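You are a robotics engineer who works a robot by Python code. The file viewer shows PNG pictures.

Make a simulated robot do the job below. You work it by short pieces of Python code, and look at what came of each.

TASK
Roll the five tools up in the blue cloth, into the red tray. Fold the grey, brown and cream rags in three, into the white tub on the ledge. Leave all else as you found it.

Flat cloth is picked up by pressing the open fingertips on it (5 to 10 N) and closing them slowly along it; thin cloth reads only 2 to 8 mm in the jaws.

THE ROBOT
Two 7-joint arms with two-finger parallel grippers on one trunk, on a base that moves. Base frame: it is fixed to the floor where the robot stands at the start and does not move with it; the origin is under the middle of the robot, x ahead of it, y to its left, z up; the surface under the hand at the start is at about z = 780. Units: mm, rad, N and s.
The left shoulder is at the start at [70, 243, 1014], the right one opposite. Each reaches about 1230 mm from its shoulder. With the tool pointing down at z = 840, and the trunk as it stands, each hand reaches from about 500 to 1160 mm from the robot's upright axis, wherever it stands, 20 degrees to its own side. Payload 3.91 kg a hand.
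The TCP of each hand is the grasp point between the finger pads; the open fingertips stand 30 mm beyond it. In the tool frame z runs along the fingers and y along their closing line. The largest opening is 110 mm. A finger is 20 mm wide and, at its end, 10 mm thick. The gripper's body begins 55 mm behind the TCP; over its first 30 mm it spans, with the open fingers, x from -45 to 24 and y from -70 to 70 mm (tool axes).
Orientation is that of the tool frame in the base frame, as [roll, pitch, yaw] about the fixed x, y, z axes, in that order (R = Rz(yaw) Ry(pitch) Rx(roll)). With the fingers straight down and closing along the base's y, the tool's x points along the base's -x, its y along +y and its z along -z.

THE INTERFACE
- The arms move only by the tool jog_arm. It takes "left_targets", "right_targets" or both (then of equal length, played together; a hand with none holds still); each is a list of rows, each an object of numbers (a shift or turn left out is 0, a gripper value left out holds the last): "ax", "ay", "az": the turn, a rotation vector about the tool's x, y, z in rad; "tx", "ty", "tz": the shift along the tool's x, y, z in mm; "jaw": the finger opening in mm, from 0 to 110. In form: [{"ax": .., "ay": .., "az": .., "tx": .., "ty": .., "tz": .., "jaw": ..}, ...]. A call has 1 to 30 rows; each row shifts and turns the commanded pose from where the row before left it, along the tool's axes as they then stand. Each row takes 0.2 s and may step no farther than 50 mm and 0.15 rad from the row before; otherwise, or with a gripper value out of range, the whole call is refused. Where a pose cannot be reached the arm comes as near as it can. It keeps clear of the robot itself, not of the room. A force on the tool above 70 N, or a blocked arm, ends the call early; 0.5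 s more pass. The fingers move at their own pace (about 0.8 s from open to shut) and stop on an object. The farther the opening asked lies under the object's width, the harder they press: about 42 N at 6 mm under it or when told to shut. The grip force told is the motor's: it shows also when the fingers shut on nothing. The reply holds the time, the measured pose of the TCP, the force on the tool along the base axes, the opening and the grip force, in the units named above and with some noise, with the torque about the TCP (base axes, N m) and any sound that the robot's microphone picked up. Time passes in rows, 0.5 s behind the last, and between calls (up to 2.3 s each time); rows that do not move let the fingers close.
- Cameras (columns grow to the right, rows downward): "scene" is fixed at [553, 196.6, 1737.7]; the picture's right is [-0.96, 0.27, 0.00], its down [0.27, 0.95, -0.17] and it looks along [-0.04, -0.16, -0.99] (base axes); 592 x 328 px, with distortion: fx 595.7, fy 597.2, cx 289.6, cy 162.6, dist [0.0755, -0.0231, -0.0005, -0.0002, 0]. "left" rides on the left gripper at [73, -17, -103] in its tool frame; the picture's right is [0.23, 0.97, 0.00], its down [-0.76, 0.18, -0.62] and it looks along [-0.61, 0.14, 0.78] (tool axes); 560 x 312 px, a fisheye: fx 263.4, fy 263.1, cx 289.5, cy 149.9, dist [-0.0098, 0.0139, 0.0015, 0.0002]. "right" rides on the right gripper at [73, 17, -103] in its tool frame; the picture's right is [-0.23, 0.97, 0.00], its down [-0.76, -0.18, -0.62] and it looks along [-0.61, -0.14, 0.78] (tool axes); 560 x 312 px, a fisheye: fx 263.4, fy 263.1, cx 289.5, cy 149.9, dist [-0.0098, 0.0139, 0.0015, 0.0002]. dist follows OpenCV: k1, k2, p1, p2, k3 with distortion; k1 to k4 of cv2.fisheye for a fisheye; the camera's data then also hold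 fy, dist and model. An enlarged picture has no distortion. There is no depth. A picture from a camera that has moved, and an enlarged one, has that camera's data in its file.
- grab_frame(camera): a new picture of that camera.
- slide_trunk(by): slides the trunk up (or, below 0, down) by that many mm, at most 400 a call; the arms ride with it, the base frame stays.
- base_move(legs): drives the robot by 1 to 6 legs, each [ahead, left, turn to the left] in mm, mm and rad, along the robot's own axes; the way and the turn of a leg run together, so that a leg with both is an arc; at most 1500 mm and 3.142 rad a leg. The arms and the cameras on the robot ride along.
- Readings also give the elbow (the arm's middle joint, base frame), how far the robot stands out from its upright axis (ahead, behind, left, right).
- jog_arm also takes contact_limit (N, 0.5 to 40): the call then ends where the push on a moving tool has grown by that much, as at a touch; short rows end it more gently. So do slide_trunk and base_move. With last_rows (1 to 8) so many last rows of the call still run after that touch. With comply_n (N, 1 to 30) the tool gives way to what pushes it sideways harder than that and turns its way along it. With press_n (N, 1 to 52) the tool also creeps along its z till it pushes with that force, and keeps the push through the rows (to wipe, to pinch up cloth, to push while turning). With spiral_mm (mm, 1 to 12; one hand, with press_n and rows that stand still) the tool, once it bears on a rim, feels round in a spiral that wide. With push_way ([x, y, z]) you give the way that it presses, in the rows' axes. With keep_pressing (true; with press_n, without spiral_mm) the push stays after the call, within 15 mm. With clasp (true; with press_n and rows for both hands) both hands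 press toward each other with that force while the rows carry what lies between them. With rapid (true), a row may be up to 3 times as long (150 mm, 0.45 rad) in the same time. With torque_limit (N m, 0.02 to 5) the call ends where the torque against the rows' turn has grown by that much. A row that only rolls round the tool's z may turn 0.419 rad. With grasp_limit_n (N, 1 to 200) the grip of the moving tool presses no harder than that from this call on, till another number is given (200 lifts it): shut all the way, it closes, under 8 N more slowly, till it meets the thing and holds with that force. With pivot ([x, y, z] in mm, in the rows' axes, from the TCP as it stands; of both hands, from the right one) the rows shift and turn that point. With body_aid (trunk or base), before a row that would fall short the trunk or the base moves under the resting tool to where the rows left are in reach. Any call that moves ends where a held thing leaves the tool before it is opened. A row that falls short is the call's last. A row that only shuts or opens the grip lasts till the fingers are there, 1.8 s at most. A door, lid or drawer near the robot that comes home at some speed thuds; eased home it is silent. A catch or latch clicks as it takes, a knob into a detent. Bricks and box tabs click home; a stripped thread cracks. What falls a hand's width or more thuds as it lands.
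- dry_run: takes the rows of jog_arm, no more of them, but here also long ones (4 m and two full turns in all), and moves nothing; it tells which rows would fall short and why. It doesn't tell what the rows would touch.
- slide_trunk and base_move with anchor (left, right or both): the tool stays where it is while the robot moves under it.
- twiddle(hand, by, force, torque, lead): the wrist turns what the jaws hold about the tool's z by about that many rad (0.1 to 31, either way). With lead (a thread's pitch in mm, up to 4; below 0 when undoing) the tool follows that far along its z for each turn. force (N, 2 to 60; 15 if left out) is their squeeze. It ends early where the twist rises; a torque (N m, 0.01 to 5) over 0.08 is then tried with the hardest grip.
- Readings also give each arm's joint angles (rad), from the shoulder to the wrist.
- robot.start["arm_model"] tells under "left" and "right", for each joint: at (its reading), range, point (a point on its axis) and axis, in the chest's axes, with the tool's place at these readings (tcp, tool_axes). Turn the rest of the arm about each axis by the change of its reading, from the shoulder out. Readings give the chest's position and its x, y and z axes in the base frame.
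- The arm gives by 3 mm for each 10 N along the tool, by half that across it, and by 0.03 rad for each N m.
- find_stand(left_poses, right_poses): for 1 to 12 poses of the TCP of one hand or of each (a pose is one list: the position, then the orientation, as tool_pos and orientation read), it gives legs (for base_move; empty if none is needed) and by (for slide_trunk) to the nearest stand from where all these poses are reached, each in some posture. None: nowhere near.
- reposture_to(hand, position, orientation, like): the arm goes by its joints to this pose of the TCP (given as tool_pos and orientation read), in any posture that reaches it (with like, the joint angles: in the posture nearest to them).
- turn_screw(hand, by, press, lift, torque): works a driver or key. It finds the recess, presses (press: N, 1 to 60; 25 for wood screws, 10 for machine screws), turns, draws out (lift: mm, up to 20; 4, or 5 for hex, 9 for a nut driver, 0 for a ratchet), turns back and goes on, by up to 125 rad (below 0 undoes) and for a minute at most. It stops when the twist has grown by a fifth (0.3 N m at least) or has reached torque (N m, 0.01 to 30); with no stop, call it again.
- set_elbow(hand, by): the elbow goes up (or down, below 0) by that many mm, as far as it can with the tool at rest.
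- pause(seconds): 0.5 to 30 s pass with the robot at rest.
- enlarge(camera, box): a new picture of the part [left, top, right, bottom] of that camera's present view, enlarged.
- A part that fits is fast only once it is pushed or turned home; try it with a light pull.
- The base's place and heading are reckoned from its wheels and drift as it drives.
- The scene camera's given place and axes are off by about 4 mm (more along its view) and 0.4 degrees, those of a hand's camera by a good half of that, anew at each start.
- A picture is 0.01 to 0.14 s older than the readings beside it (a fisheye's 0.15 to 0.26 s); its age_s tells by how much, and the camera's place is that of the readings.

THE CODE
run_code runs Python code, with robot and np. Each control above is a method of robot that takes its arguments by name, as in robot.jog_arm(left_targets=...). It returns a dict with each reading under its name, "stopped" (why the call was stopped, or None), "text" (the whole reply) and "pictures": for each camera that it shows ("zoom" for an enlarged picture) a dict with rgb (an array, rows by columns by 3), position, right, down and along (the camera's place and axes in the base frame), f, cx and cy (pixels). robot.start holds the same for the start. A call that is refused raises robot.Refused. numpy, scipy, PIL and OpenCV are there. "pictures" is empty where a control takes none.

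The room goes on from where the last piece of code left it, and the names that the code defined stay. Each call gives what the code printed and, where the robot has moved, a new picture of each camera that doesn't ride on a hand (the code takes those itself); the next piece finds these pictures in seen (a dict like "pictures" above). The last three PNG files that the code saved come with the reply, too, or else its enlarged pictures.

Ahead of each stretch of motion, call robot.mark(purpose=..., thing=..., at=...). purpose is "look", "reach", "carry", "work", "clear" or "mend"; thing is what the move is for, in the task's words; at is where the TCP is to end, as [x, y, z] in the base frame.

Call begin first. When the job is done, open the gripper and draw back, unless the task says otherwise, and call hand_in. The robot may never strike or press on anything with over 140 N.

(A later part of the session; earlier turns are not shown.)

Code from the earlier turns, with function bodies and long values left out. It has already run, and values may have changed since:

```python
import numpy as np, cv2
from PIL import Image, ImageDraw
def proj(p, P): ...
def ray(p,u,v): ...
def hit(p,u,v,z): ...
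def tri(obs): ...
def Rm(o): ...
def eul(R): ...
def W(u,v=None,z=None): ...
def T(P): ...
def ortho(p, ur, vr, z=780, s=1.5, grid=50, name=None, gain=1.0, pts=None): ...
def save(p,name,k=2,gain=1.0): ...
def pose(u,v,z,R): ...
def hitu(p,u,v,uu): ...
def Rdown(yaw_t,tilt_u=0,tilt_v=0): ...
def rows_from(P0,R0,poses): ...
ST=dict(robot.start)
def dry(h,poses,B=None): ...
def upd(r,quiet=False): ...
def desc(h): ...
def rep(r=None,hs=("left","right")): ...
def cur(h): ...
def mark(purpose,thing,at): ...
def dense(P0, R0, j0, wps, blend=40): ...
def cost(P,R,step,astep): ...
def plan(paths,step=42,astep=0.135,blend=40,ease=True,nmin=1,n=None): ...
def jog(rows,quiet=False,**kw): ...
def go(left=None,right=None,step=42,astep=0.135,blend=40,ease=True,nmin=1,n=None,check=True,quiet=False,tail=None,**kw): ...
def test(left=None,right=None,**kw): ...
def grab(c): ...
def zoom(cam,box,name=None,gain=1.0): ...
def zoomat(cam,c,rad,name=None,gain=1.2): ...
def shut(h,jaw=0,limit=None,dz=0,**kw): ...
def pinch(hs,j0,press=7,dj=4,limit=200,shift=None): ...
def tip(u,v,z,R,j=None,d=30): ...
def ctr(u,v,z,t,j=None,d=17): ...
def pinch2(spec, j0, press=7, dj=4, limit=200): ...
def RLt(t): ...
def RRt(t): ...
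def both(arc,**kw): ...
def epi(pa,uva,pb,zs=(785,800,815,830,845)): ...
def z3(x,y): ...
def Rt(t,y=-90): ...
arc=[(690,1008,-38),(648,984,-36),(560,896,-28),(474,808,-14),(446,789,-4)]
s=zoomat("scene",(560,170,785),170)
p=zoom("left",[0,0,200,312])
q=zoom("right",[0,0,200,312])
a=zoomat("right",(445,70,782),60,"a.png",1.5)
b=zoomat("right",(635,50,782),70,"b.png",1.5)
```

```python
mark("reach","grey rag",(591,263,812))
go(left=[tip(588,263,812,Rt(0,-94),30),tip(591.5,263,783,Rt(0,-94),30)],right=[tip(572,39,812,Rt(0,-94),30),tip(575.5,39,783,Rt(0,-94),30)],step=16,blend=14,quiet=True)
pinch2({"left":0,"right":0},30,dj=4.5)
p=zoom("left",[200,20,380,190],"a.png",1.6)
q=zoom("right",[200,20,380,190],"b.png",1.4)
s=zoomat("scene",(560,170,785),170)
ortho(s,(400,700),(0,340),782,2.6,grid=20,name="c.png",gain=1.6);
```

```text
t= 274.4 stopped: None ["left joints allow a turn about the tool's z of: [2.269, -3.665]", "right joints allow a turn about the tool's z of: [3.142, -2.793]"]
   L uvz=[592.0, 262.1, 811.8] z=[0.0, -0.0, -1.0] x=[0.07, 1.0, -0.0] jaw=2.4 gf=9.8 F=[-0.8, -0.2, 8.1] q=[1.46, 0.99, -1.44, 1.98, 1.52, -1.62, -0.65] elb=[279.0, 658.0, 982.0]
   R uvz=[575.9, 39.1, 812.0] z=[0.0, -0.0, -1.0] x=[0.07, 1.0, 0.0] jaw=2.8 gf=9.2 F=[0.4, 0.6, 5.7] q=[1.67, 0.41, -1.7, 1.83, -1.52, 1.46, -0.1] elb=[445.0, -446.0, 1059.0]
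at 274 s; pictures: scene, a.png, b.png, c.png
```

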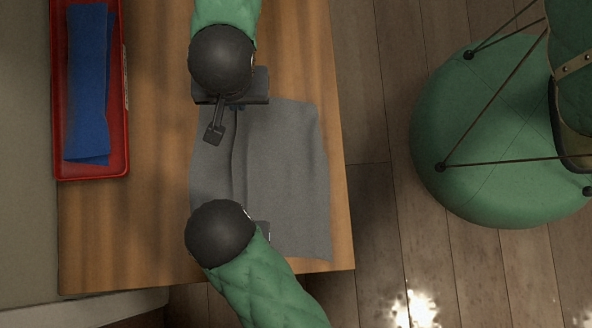

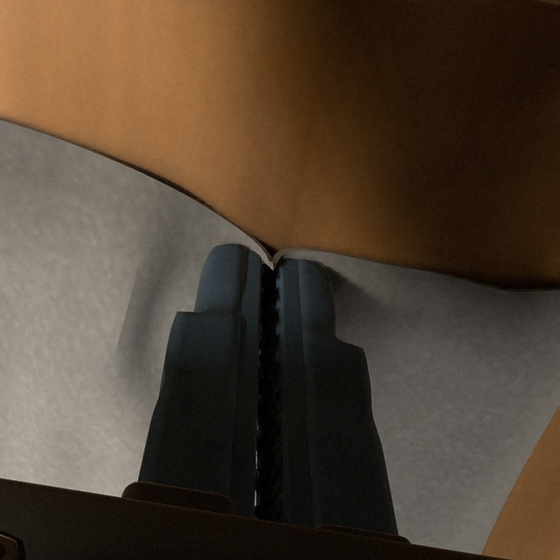

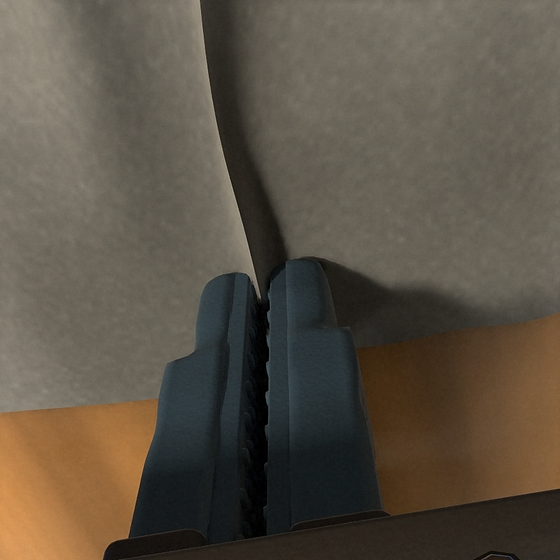

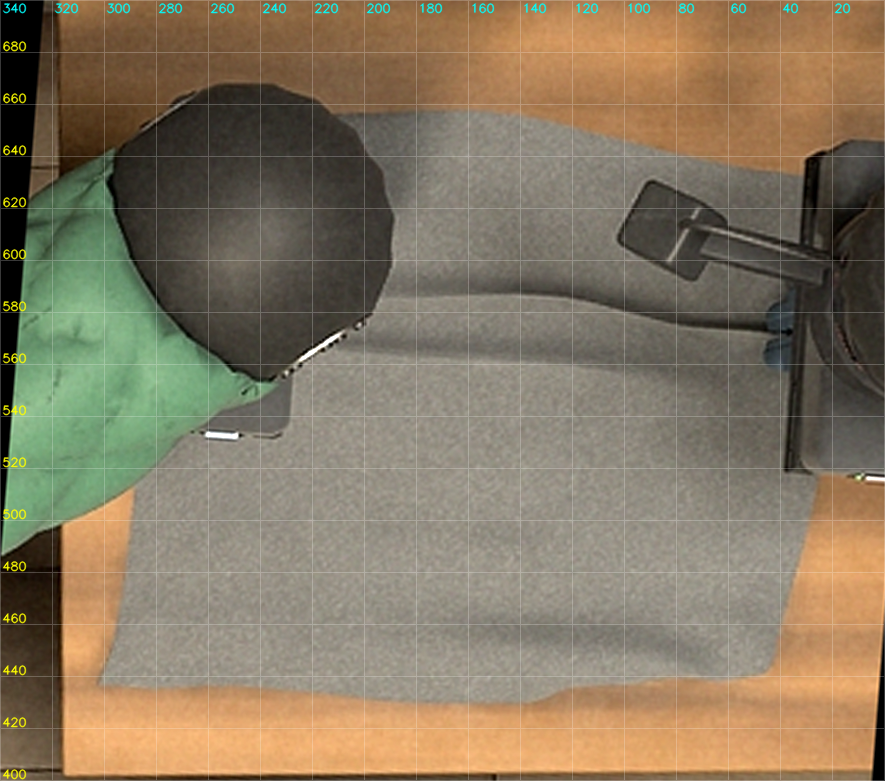

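```python
mark("carry","grey rag",tip(520,225,1000,Rt(-30))[0])
Lp=[tip(585,262,815,Rt(-4,-93.5)),tip(545,250,900,Rt(-18,-91)),tip(520,225,1000,Rt(-30))]
Rp=[tip(572,39,815,Rt(-4,-93.5)),tip(541,27,900,Rt(-18,-91)),tip(520,2,1000,Rt(-30))]
go(left=Lp,right=Rp,blend=40,step=26,tail=[dict(),dict()])
p=zoom("left",[120,0,380,190],"a.png",1.5); q=zoom("right",[0,0,200,312])
save(q,"b.png",1.6,1.4)
s=zoomat("scene",(520,110,900),150,"c.png",1.6)
```

```text
t= 277.2 stopped: None ["left joints allow a turn about the tool's z of: [2.618, -3.316]", "right joints allow a turn about the tool's z of: [2.967, -2.967]"]
   L uvz=[505.4, 224.4, 1023.1] z=[0.5, 0.0, -0.87] x=[0.0, 1.0, 0.0] jaw=2.0 gf=9.3 F=[0.1, -1.2, -0.4] q=[1.69, 1.06, -1.28, 2.31, 1.38, -1.66, -0.34] elb=[247.0, 679.0, 1060.0]
   R uvz=[506.5, 1.1, 1023.4] z=[0.5, 0.0, -0.87] x=[-0.0, 1.0, 0.0] jaw=2.8 gf=9.6 F=[-0.2, 1.5, 0.1] q=[1.97, 0.53, -1.6, 2.16, -1.72, 1.54, 0.05] elb=[385.0, -502.0, 1202.0]
at 278 s; pictures: scene, a.png, b.png, c.png
```

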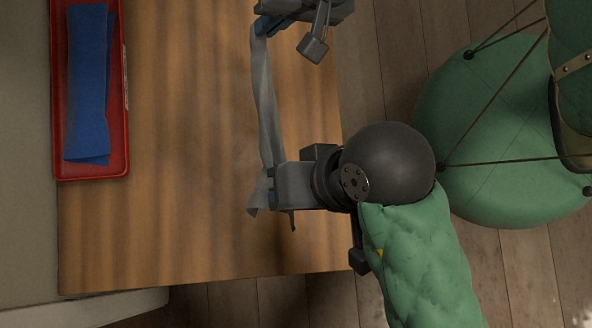

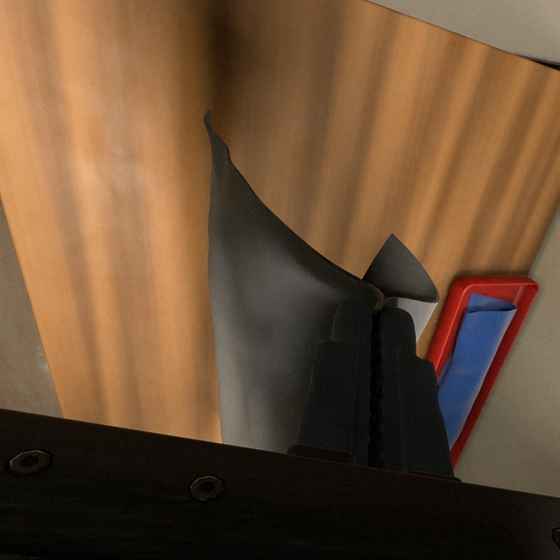

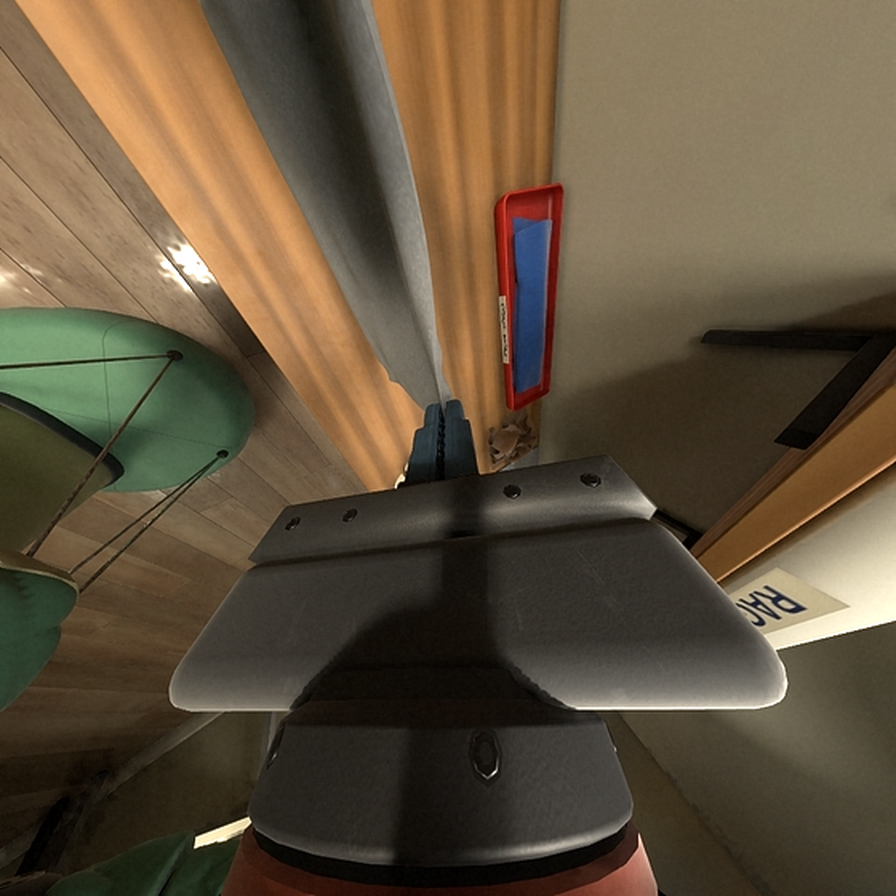

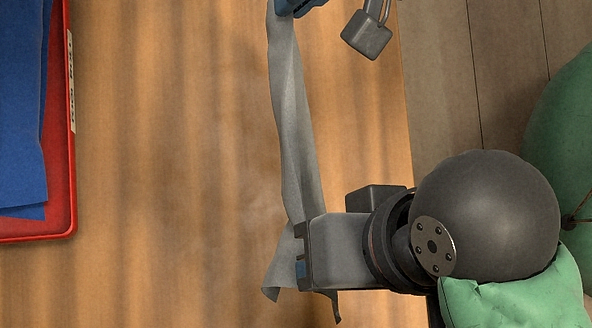

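```python
X,e=tri([(p,208,112),(s,338,322)]); print("long L",T(X).round(),np.round(e,1))
X,e=tri([(p,392,234),(s,277,302)]); print("short L",T(X).round(),np.round(e,1))
q2=zoom("right",[200,60,320,170],"a.png",1.6)
s2=zoomat("scene",(520,0,900),60,"b.png",1.6)
print(robot.dry_run(left_targets=rows_from(*cur("left"),[(W(tip(800,-75,1060,Rt(-30))[0]),Rt(-30))]),right_targets=rows_from(*cur("right"),[(W(tip(800,-298,1060,Rt(-30))[0]),Rt(-30))]))["text"])
print(ST["trunk travel left (down, up)"],ST["chest position"])
```

```text
long L [495. 257. 861.] [4.5 4.5]
short L [545. 241. 953.] [3.5 3.5]
every row is in reach
[-459.0, 481.0] [-117.3, 13.6, 1013.9]
at 280 s; pictures: scene, a.png, b.png
```

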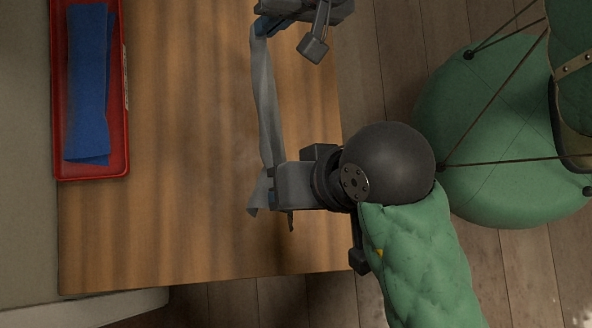

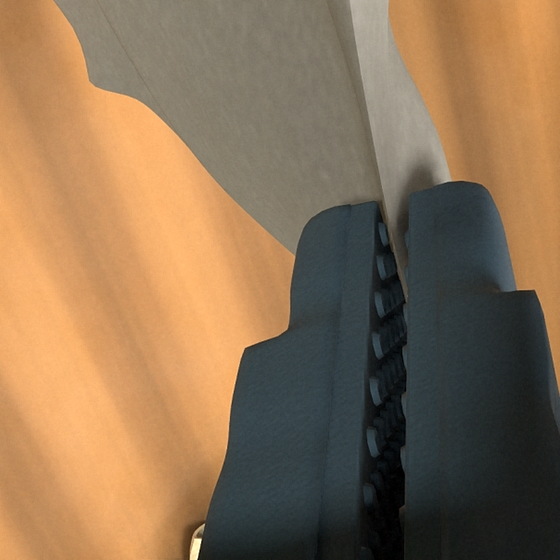

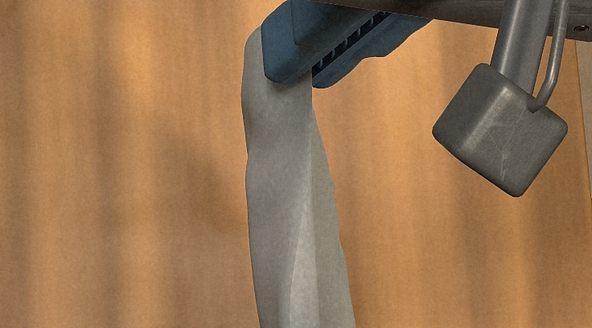

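```python
for z,P,qq in epi(q2,(90,82),s2,zs=(830,845,860,875,890,905)): print(z,P,qq)
print(T(q2["position"]))
s3=zoomat("scene",(515,-10,860),40,"a.png",1.6)
for z,P,qq in epi(q2,(90,82),s3,zs=(830,845,860,875,890,905)): print(z,P,qq)
q3=zoom("right",[120,0,300,170],"b.png",1.7)
for z,P,qq in epi(p,(208,112),s,zs=(830,845,860,875)): print(z,P,qq)
```

```text
830 [518.0, -9.0, 830.0] [310.0, 205.0]
845 [516.0, -5.0, 845.0] [315.0, 202.0]
860 [513.0, -0.0, 860.0] [321.0, 200.0]
875 [511.0, 4.0, 875.0] [327.0, 197.0]
890 [508.0, 8.0, 890.0] [333.0, 194.0]
905 [506.0, 12.0, 905.0] [340.0, 191.0]
[ 470.91939317   73.87567353 1120.8       ]
830 [518.0, -9.0, 830.0] [292.0, 212.0]
845 [516.0, -5.0, 845.0] [301.0, 208.0]
860 [513.0, -0.0, 860.0] [310.0, 204.0]
875 [511.0, 4.0, 875.0] [319.0, 200.0]
890 [508.0, 8.0, 890.0] [329.0, 196.0]
905 [506.0, 12.0, 905.0] [339.0, 191.0]
830 [503.0, 257.0, 830.0] [327.0, 329.0]
845 [500.0, 259.0, 845.0] [331.0, 330.0]
860 [496.0, 261.0, 860.0] [335.0, 331.0]
875 [493.0, 263.0, 875.0] [339.0, 333.0]
at 280 s; pictures: a.png, b.png
```

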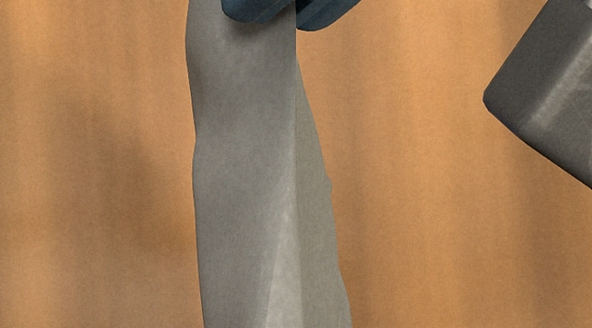

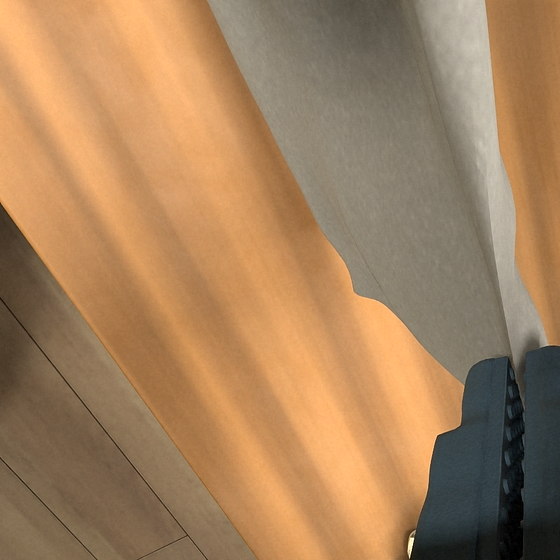

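```python
mark("mend","grey rag",tip(490,250,800,Rt(-50))[0])
arc=[(650,975,-35),(685,950,-35),(655,925,-35),(580,860,-40),(515,808,-48),(492,798,-50)]
go(left=[tip(u,250 if i else 243,z,Rt(t)) for i,(u,z,t) in enumerate(arc)],right=[tip(u,27.5 if i else 20.5,z,Rt(t)) for i,(u,z,t) in enumerate(arc)],blend=16,step=20)
s=zoomat("scene",(570,140,785),150)
ortho(s,(420,720),(-20,300),784,2.8,grid=20,name="a.png",gain=1.6);
s2=zoomat("scene",(630,60,785),55,"b.png",1.7)
q=zoom("right",[0,0,200,312]); save(q,"c.png",1.6,1.4)
```

```text
Traceback (most recent call last):
  File "code78", line 4, in <module>
    go(left=[tip(u,250 if i else 243,z,Rt(t)) for i,(u,z,t) in enumerate(arc)],right=[tip(u,27.5 if i else 20.5,z,Rt(t)) for i,(u,z,t) in enumerate(arc)],blend=16,step=20)
    ~~^^^^^^^^^^^^^^^^^^^^^^^^^^^^^^^^^^^^^^^^^^^^^^^^^^^^^^^^^^^^^^^^^^^^^^^^^^^^^^^^^^^^^^^^^^^^^^^^^^^^^^^^^^^^^^^^^^^^^^^^^^^^^^^^^^^^^^^^^^^^^^^^^^^^^^^^^^^^^^^^^^^^^
RuntimeError: left hand would fall short: row 22, 23 (row 22: joint 4 at its end (1 is at the shoulder); short by 6.0 mm and 0.0 rad; the last pose is in reach with the trunk moved by 50.0 mm; with body_aid the robot looks for a place from which the rows are in reach)
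at 280 s; pictures: scene
```

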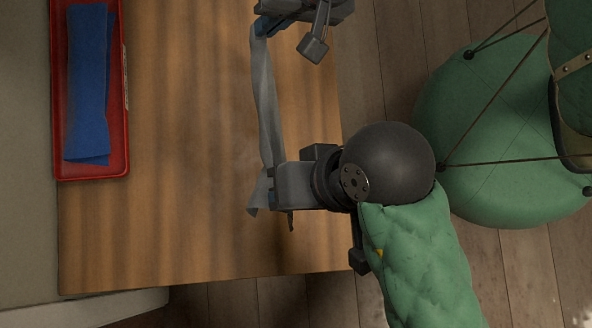

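```python
mark("mend","grey rag",tip(527,250,800,Rt(-45))[0])
arc=[(680,972,-38),(718,948,-38),(690,925,-38),(615,860,-40),(550,808,-44),(527,797,-45)]
go(left=[tip(u,250 if i else 243,z,Rt(t)) for i,(u,z,t) in enumerate(arc)],right=[tip(u,27.5 if i else 20.5,z,Rt(t)) for i,(u,z,t) in enumerate(arc)],blend=16,step=20)
s=zoomat("scene",(600,140,785),150)
ortho(s,(450,750),(-20,300),784,2.8,grid=20,name="a.png",gain=1.6);
s2=zoomat("scene",(660,60,785),55,"b.png",1.7)
q=zoom("right",[0,0,200,312]); save(q,"c.png",1.6,1.4)
```

```text
t= 285.0 stopped: None ["left joints allow a turn about the tool's z of: [2.967, -4.712]", "right joints allow a turn about the tool's z of: [3.316, -4.014]"]
   L uvz=[506.7, 250.9, 817.9] z=[0.71, -0.0, -0.71] x=[0.0, 1.0, -0.0] jaw=2.0 gf=8.6 F=[0.3, -1.3, -0.3] q=[1.35, 1.19, -1.48, 2.46, 0.66, -1.35, -0.21] elb=[184.0, 715.0, 967.0]
   R uvz=[505.3, 27.3, 817.9] z=[0.7, -0.0, -0.71] x=[-0.0, 1.0, -0.0] jaw=2.8 gf=9.2 F=[-0.7, 1.7, 0.5] q=[1.74, 0.42, -1.86, 2.26, -2.35, 1.54, 0.35] elb=[439.0, -452.0, 1088.0]
at 285 s; pictures: scene, a.png, b.png, c.png
```

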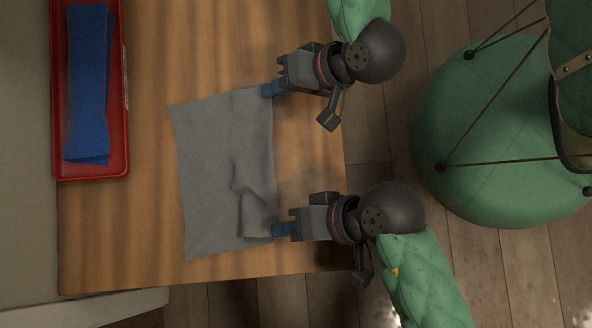

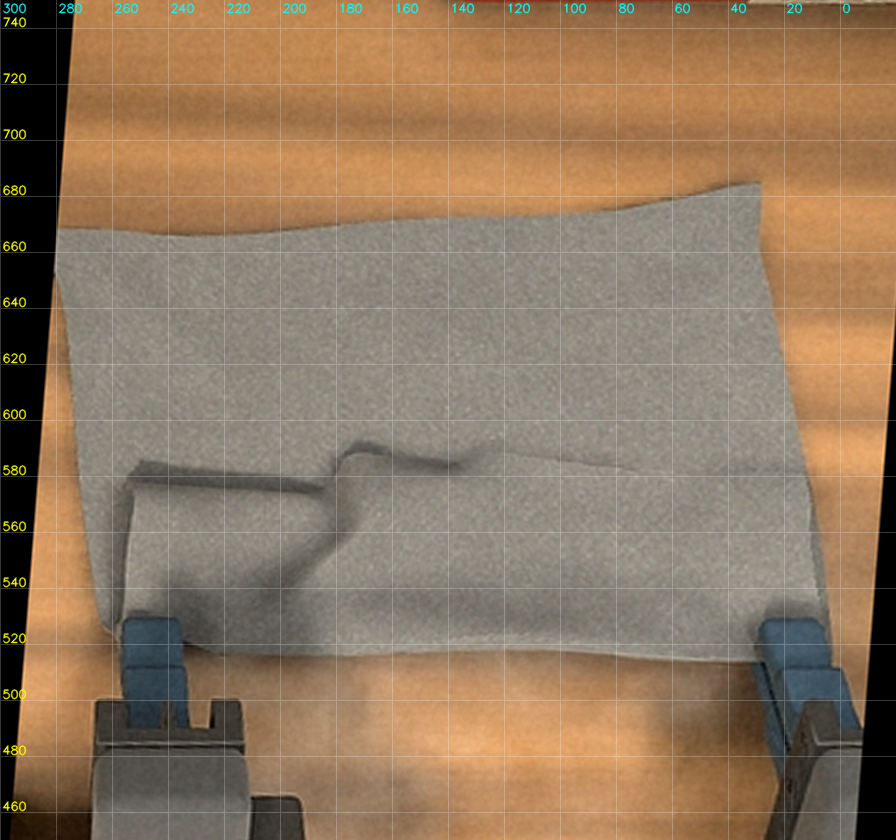

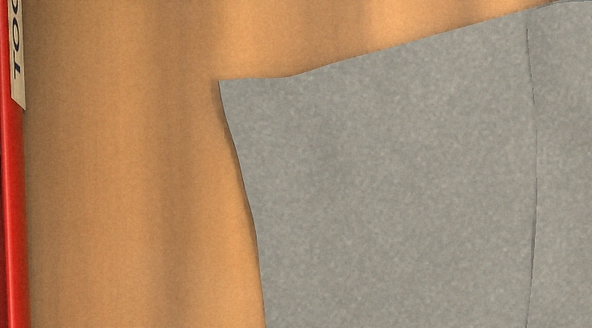

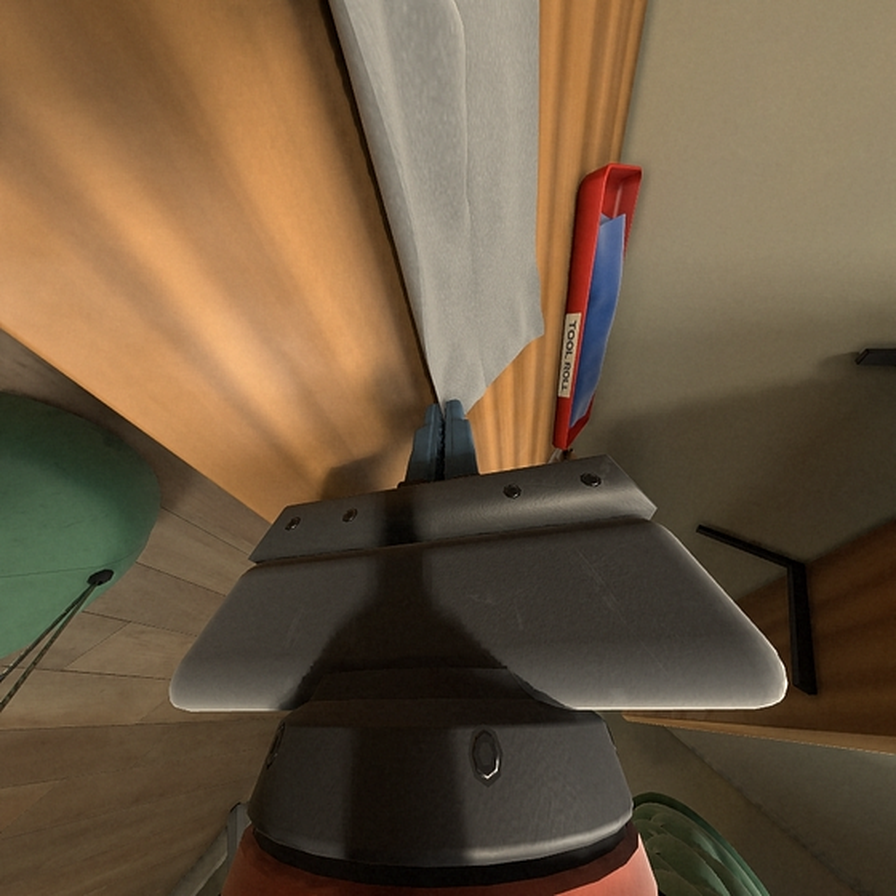

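```python
mark("carry","grey rag",tip(570,-75,1385,Rt(-30))[0])
Lp=[tip(560,248,850,Rt(-40)),tip(565,215,935,Rt(-33)),tip(530,170,1000,Rt(-30))]
Rp=[tip(560,25.5,855,Rt(-40)),tip(565,-7,946,Rt(-33)),tip(530,-52,1016,Rt(-30))]
go(left=Lp,right=Rp,blend=30,step=26,quiet=True)
upd(robot.slide_trunk(by=370))
print(ST["chest position"])
Lp=[tip(560,-40,1385,Rt(-30)),tip(610,-75,1385,Rt(-30))]
Rp=[tip(560,-262,1401,Rt(-30)),tip(610,-297,1401,Rt(-30))]
print(test(left=Lp,right=Rp))
p=zoom("left",[0,0,200,312]); q=zoom("right",[0,0,200,312])
save(p,"a.png",1.6,1.4); save(q,"b.png",1.6,1.3)
```

```text
t= 292.6 stopped: None []
   L uvz=[515.0, 168.9, 1394.3] z=[0.5, 0.0, -0.86] x=[0.0, 1.0, 0.0] jaw=2.0 gf=9.0 F=[-0.0, -1.0, -0.4] q=[1.69, 0.94, -1.28, 2.29, 1.35, -1.7, -0.25] elb=[300.0, 638.0, 1435.0]
   R uvz=[514.4, -52.7, 1410.3] z=[0.51, 0.0, -0.86] x=[0.0, 1.0, 0.0] jaw=2.6 gf=9.6 F=[-0.6, 1.3, 0.0] q=[1.98, 0.64, -1.58, 2.19, -1.7, 1.55, -0.02] elb=[354.0, -553.0, 1566.0]
[-114.1, 12.5, 1382.6]
every row is in reach
at 293 s; pictures: scene, a.png, b.png
```

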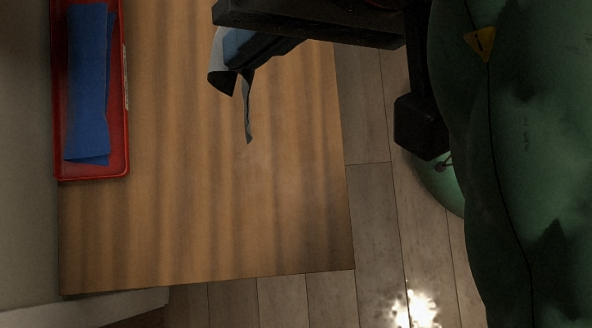

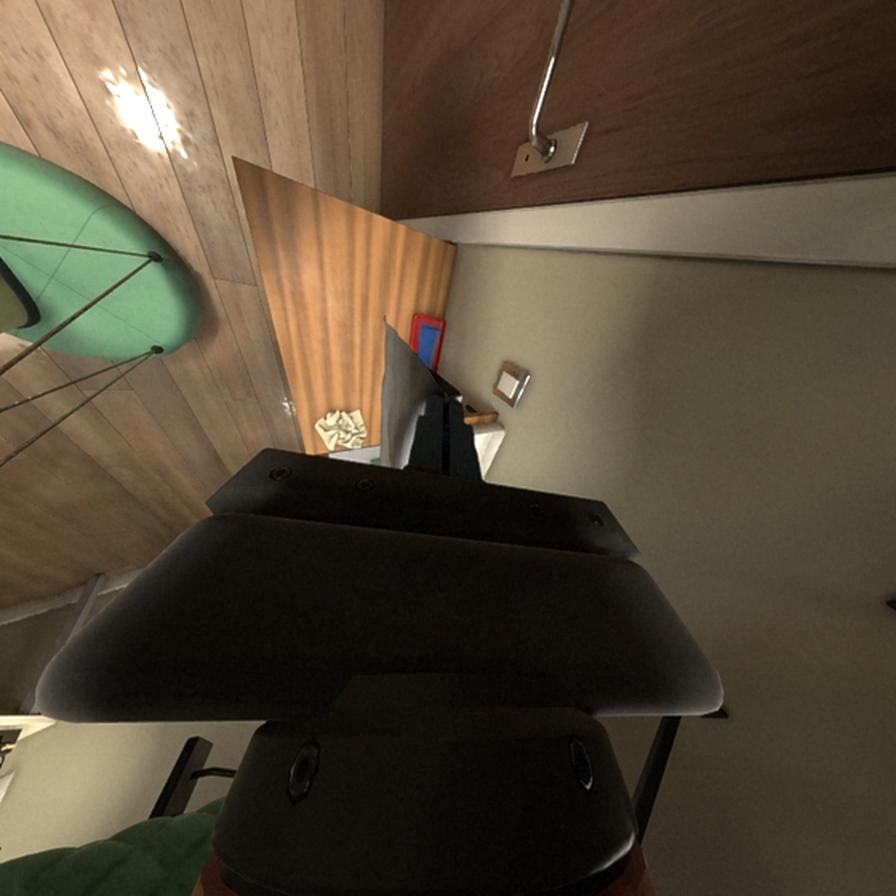

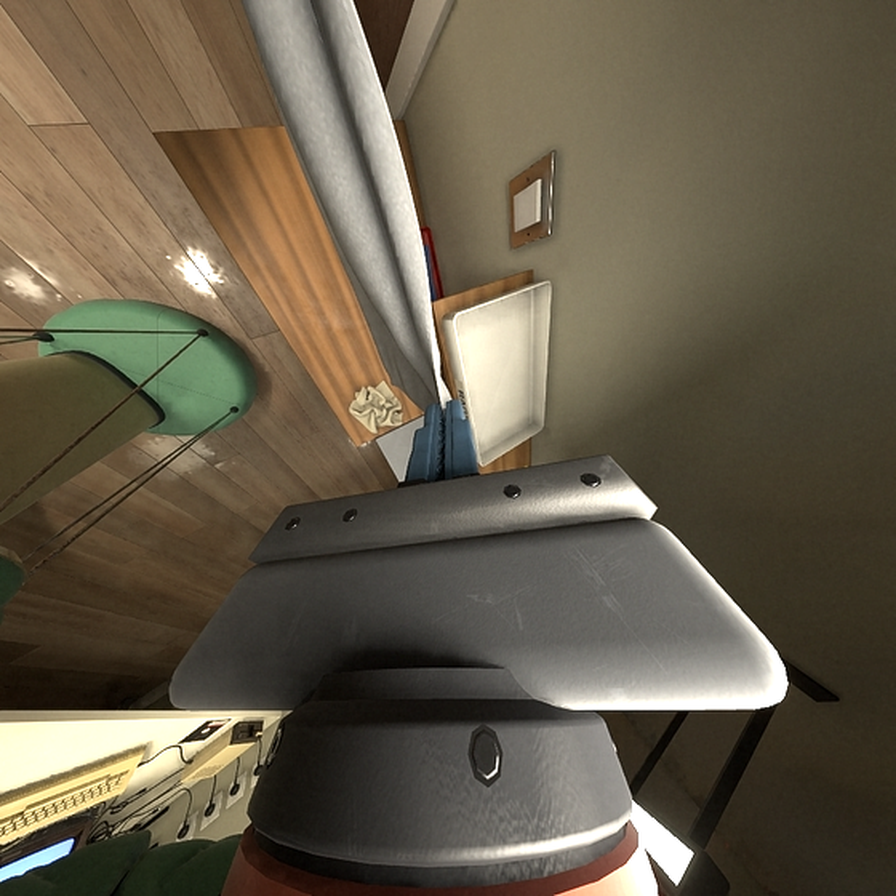

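```python
TP,TQ=p,q
t1=zoom("right",[270,50,390,180],"a.png",1.0)
ortho(t1,(600,900),(-420,40),1194,2.2,grid=20,name="b.png",gain=1.0);
print(T(q["position"]),T(p["position"]))
for uv in [(838,700),(790,665),(772,710),(700,830),(682,715),(635,795),(692,850),(640,805),(665,880)]:
    D=T(ray(q,uv[0]/1.6,uv[1]/1.6)); print("R",uv,D.round(2),hitu(q,uv[0]/1.6,uv[1]/1.6,868).round(),hitu(q,uv[0]/1.6,uv[1]/1.6,700).round())
for uv in [(728,715),(675,718),(640,825),(890,603),(200,742),(160,810)]:
    D=T(ray(p,uv[0]/1.6,uv[1]/1.6)); print("L",uv,D.round(2),hitu(p,uv[0]/1.6,uv[1]/1.6,868).round(),hitu(p,uv[0]/1.6,uv[1]/1.6,700).round())
t2=zoom("right",[400,200,560,312],"c.png",1.3)
```

```text
[ 477.8562078    19.79304598 1507.8       ] [ 449.2164496   241.14585091 1475.1       ]
R (838, 700) [ 0.52 -0.8   0.29] [ 868. -577. 1724.] [ 700. -320. 1631.]
R (790, 665) [ 0.53 -0.81  0.24] [ 868. -575. 1682.] [ 700. -319. 1607.]
R (772, 710) [ 0.44 -0.86  0.26] [ 868. -737. 1733.] [ 700. -411. 1636.]
R (700, 830) [ 0.18 -0.95  0.27] [  868. -2043.  2103.] [  700. -1154.  1847.]
R (682, 715) [ 0.31 -0.93  0.19] [  868. -1143.  1742.] [ 700. -642. 1641.]
R (635, 795) [ 0.12 -0.97  0.2 ] [  868. -3248.  2184.] [  700. -1841.  1893.]
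R (692, 850) [ 0.14 -0.95  0.28] [  868. -2562.  2259.] [  700. -1450.  1935.]
R (640, 805) [ 0.11 -0.97  0.21] [  868. -3346.  2243.] [  700. -1897.  1926.]
R (665, 880) [ 0.07 -0.96  0.27] [  868. -5286.  3000.] [  700. -3002.  2357.]
L (728, 715) [ 0.68 -0.61  0.4 ] [ 868. -131. 1723.] [ 700.   18. 1624.]
L (675, 718) [ 0.62 -0.69  0.38] [ 868. -220. 1727.] [ 700.  -35. 1626.]
L (640, 825) [ 0.44 -0.79  0.43] [ 868. -502. 1883.] [ 700. -204. 1720.]
L (890, 603) [ 0.89 -0.28  0.36] [ 868.  107. 1647.] [ 700.  161. 1578.]
L (200, 742) [-0.34 -0.93 -0.15] [ 868. 1392. 1655.] [ 700.  930. 1583.]
L (160, 810) [-0.38 -0.92 -0.08] [ 868. 1258. 1563.] [ 700.  850. 1528.]
at 294 s; pictures: a.png, b.png, c.png
```

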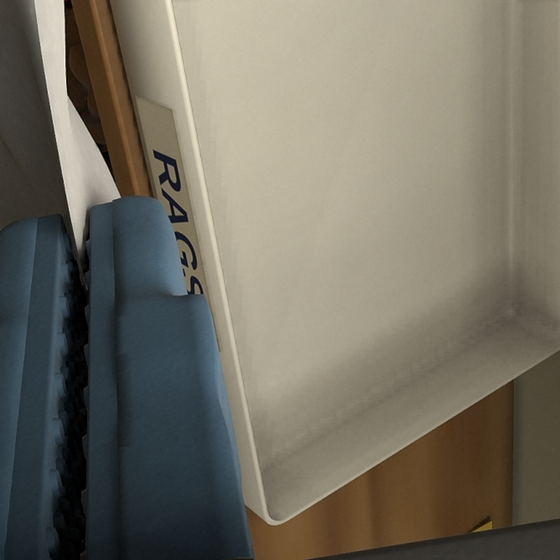

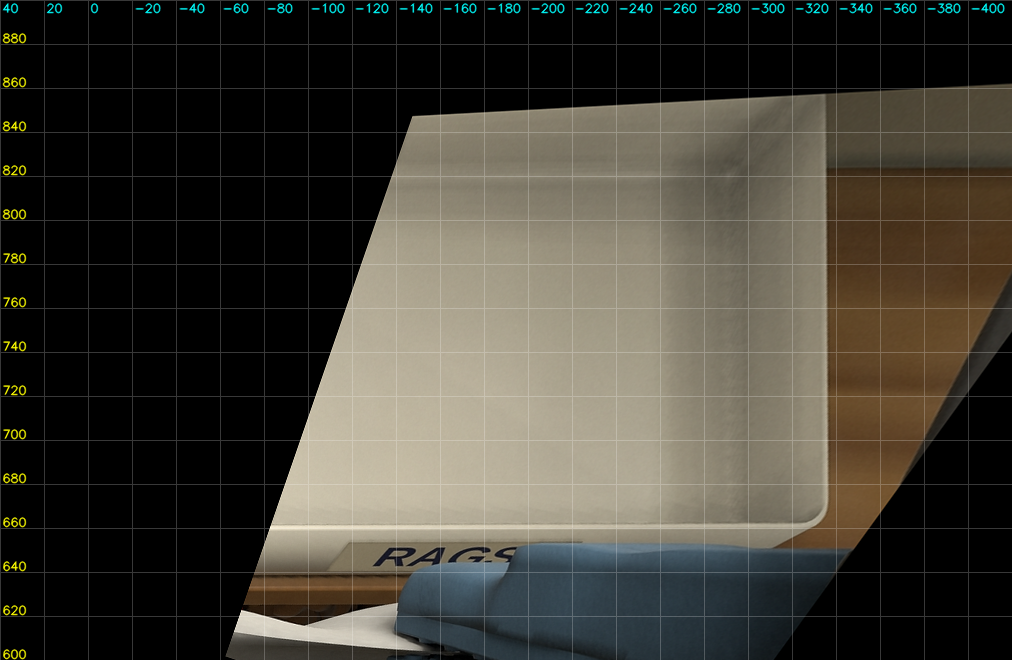

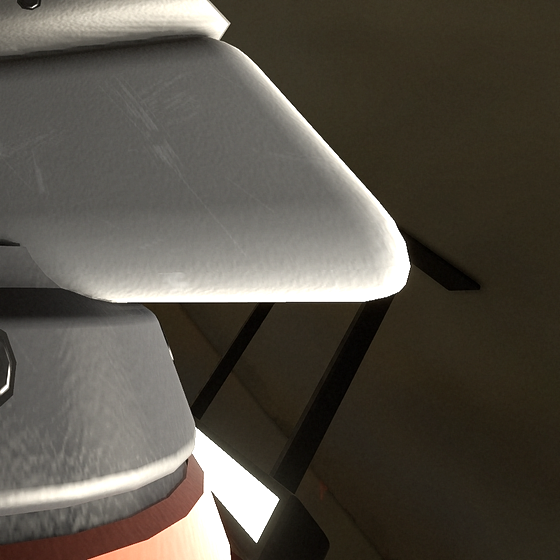

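```python
t2=zoom("left",[400,200,560,312],"a.png",1.5)
ortho(TQ,(600,900),(-420,40),1194,2.2,grid=20,name="b.png",gain=1.0);
t3=zoom("right",[270,0,400,110],"c.png",1.0)
print(T(hit(TQ,551/1.6,281/1.6,1194)).round(),T(hit(TQ,447/1.6,312/1.6,1194)).round(),T(hit(TQ,545/1.6,430/1.6,1194)).round())
```

```text
[ 866.  -19. 1194.] [ 652.  -12. 1194.] [ 875. -344. 1194.]
at 294 s; pictures: a.png, b.png, c.png
```

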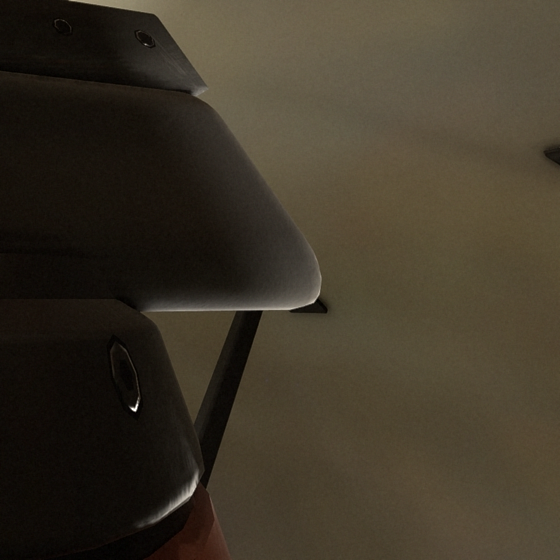

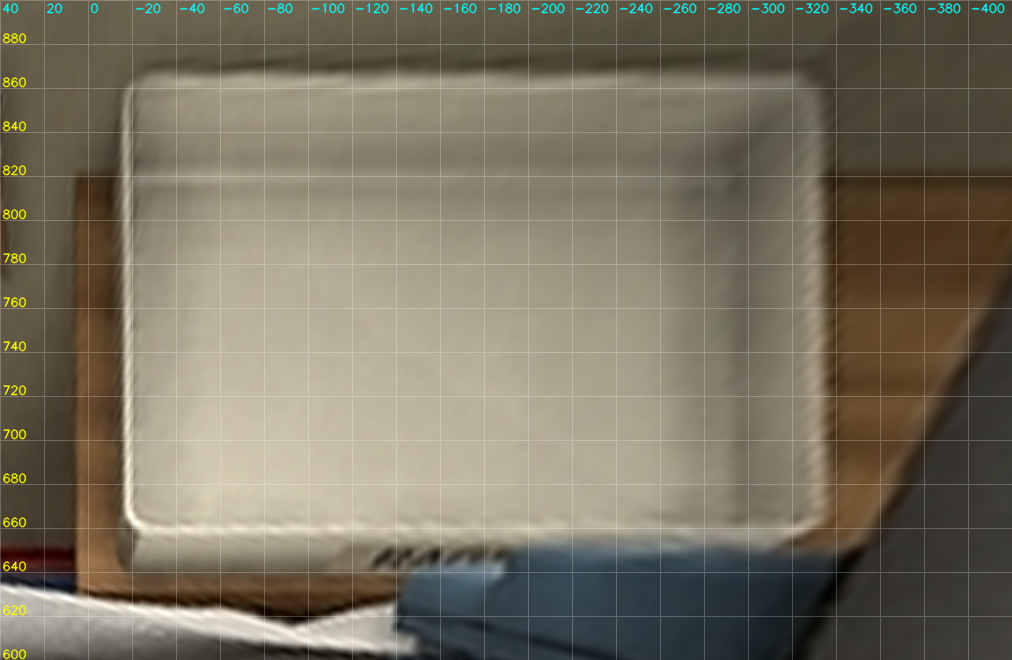

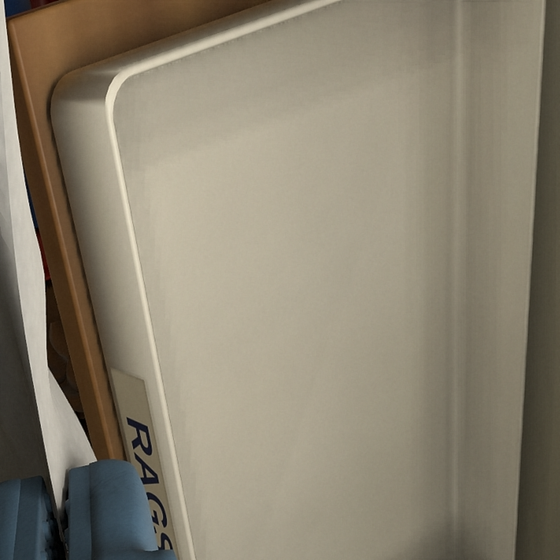

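```python
mark("carry","grey rag",tip(790,-71,1320,Rt(-35))[0])
vl,vr=-71,-293
Lp=[tip(570,10,1364,Rt(-38)),tip(640,vl,1362,Rt(-38)),tip(785,vl,1358,Rt(-38)),tip(803,vl,1320,Rt(-36))]
Rp=[tip(570,10-222,1380,Rt(-38)),tip(640,vr,1378,Rt(-38)),tip(785,vr,1374,Rt(-38)),tip(803,vr,1336,Rt(-36))]
go(left=Lp,right=Rp,blend=40,step=26,tail=[dict(),dict()])
p=zoom("left",[0,0,200,312]); q=zoom("right",[0,0,200,312])
save(p,"a.png",1.6,1.2); save(q,"b.png",1.6,1.1)
p2=zoom("left",[120,0,380,190],"c.png",1.2)
```

```text
t= 298.6 stopped: None ["left joints allow a turn about the tool's z of: [2.793, -4.189]", "right joints allow a turn about the tool's z of: [4.363, -2.269]"]
   L uvz=[785.6, -71.2, 1344.2] z=[0.59, 0.0, -0.81] x=[0.0, 1.0, 0.0] jaw=2.0 gf=8.6 F=[0.0, -2.1, -0.2] q=[1.64, 0.38, -1.44, 1.6, 1.04, -1.51, -0.36] elb=[465.0, 387.0, 1427.0]
   R uvz=[784.5, -294.7, 1361.4] z=[0.59, 0.0, -0.81] x=[0.0, 1.0, 0.0] jaw=2.8 gf=10.1 F=[-0.4, 2.1, 0.2] q=[1.83, 0.86, -1.67, 1.73, -1.88, 1.24, -0.64] elb=[304.0, -644.0, 1481.0]
at 299 s; pictures: scene, a.png, b.png, c.png
```

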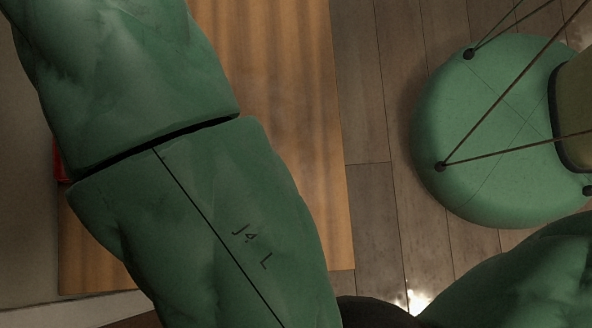

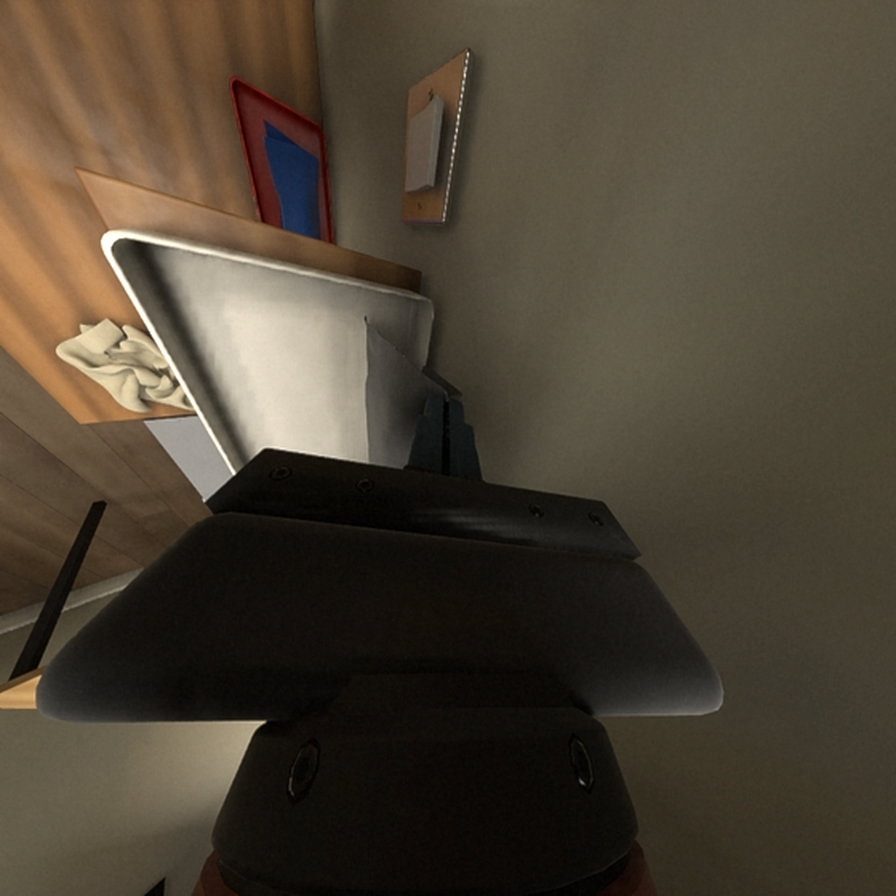

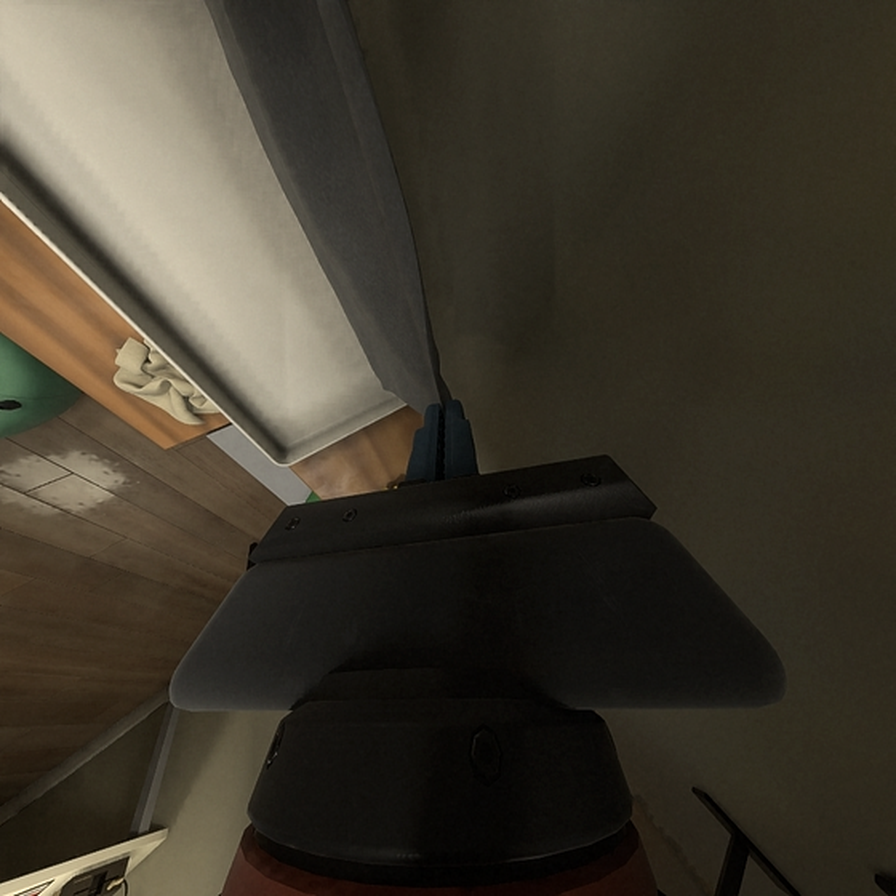

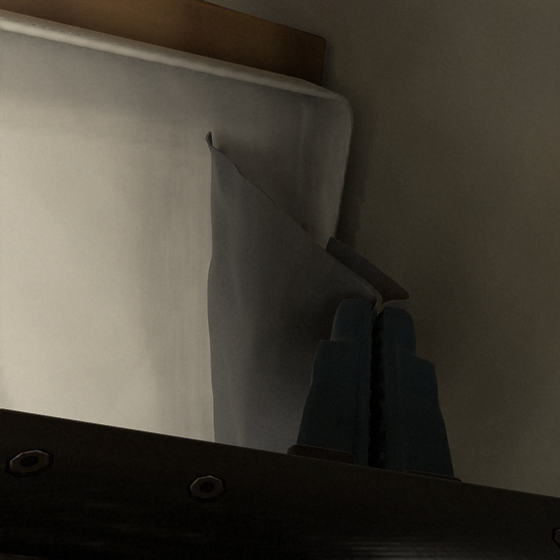

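```python
print(T(hit(p2,210,133,1172)).round(), T(hit(q,385/1.6,388/1.6,1172)).round())
vl,vr=-73,-293.5
mark("work","grey rag",tip(687,vl,1214,Rt(-30))[0])
Lp=[tip(803,vl,1303,Rt(-36)),tip(772,vl,1286,Rt(-35)),tip(700,vl,1236,Rt(-32)),tip(688,vl,1222,Rt(-30))]
Rp=[tip(803,vr,1319,Rt(-36)),tip(772,vr,1302,Rt(-35)),tip(700,vr,1250,Rt(-32)),tip(690,vr,1232,Rt(-30))]
go(left=Lp,right=Rp,blend=10,step=12,tail=[dict()])
p=zoom("left",[0,0,200,312]); q=zoom("right",[0,0,200,312])
save(q,"b.png",1.6,1.3)
p2=zoom("left",[120,0,400,190],"a.png",1.4)
a=ortho(p,(640,880),(-160,0),1156,3,grid=20,gain=1.3); b=ortho(q,(640,880),(-350,-190),1156,3,grid=20,gain=1.3)
Image.fromarray(np.hstack([a,b])).save("c.png")
```

```text
[ 798.  -44. 1172.] [ 810. -311. 1172.]
t= 302.8 stopped: None ["left joints allow a turn about the tool's z of: [2.967, -3.665]", "right joints allow a turn about the tool's z of: [3.665, -2.443]"]
   L uvz=[671.7, -73.1, 1247.4] z=[0.5, 0.0, -0.87] x=[-0.01, 1.0, -0.0] jaw=2.0 gf=9.0 F=[0.1, -0.5, -0.3] q=[1.54, 0.44, -1.48, 1.85, 1.04, -1.58, -0.16] elb=[456.0, 416.0, 1376.0]
   R uvz=[674.3, -293.4, 1257.9] z=[0.5, -0.0, -0.87] x=[0.0, 1.0, -0.0] jaw=2.6 gf=9.4 F=[-0.4, 0.9, -0.3] q=[1.76, 0.98, -1.72, 1.99, -1.94, 1.26, -0.49] elb=[261.0, -687.0, 1445.0]
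at 303 s; pictures: scene, b.png, a.png, c.png
```

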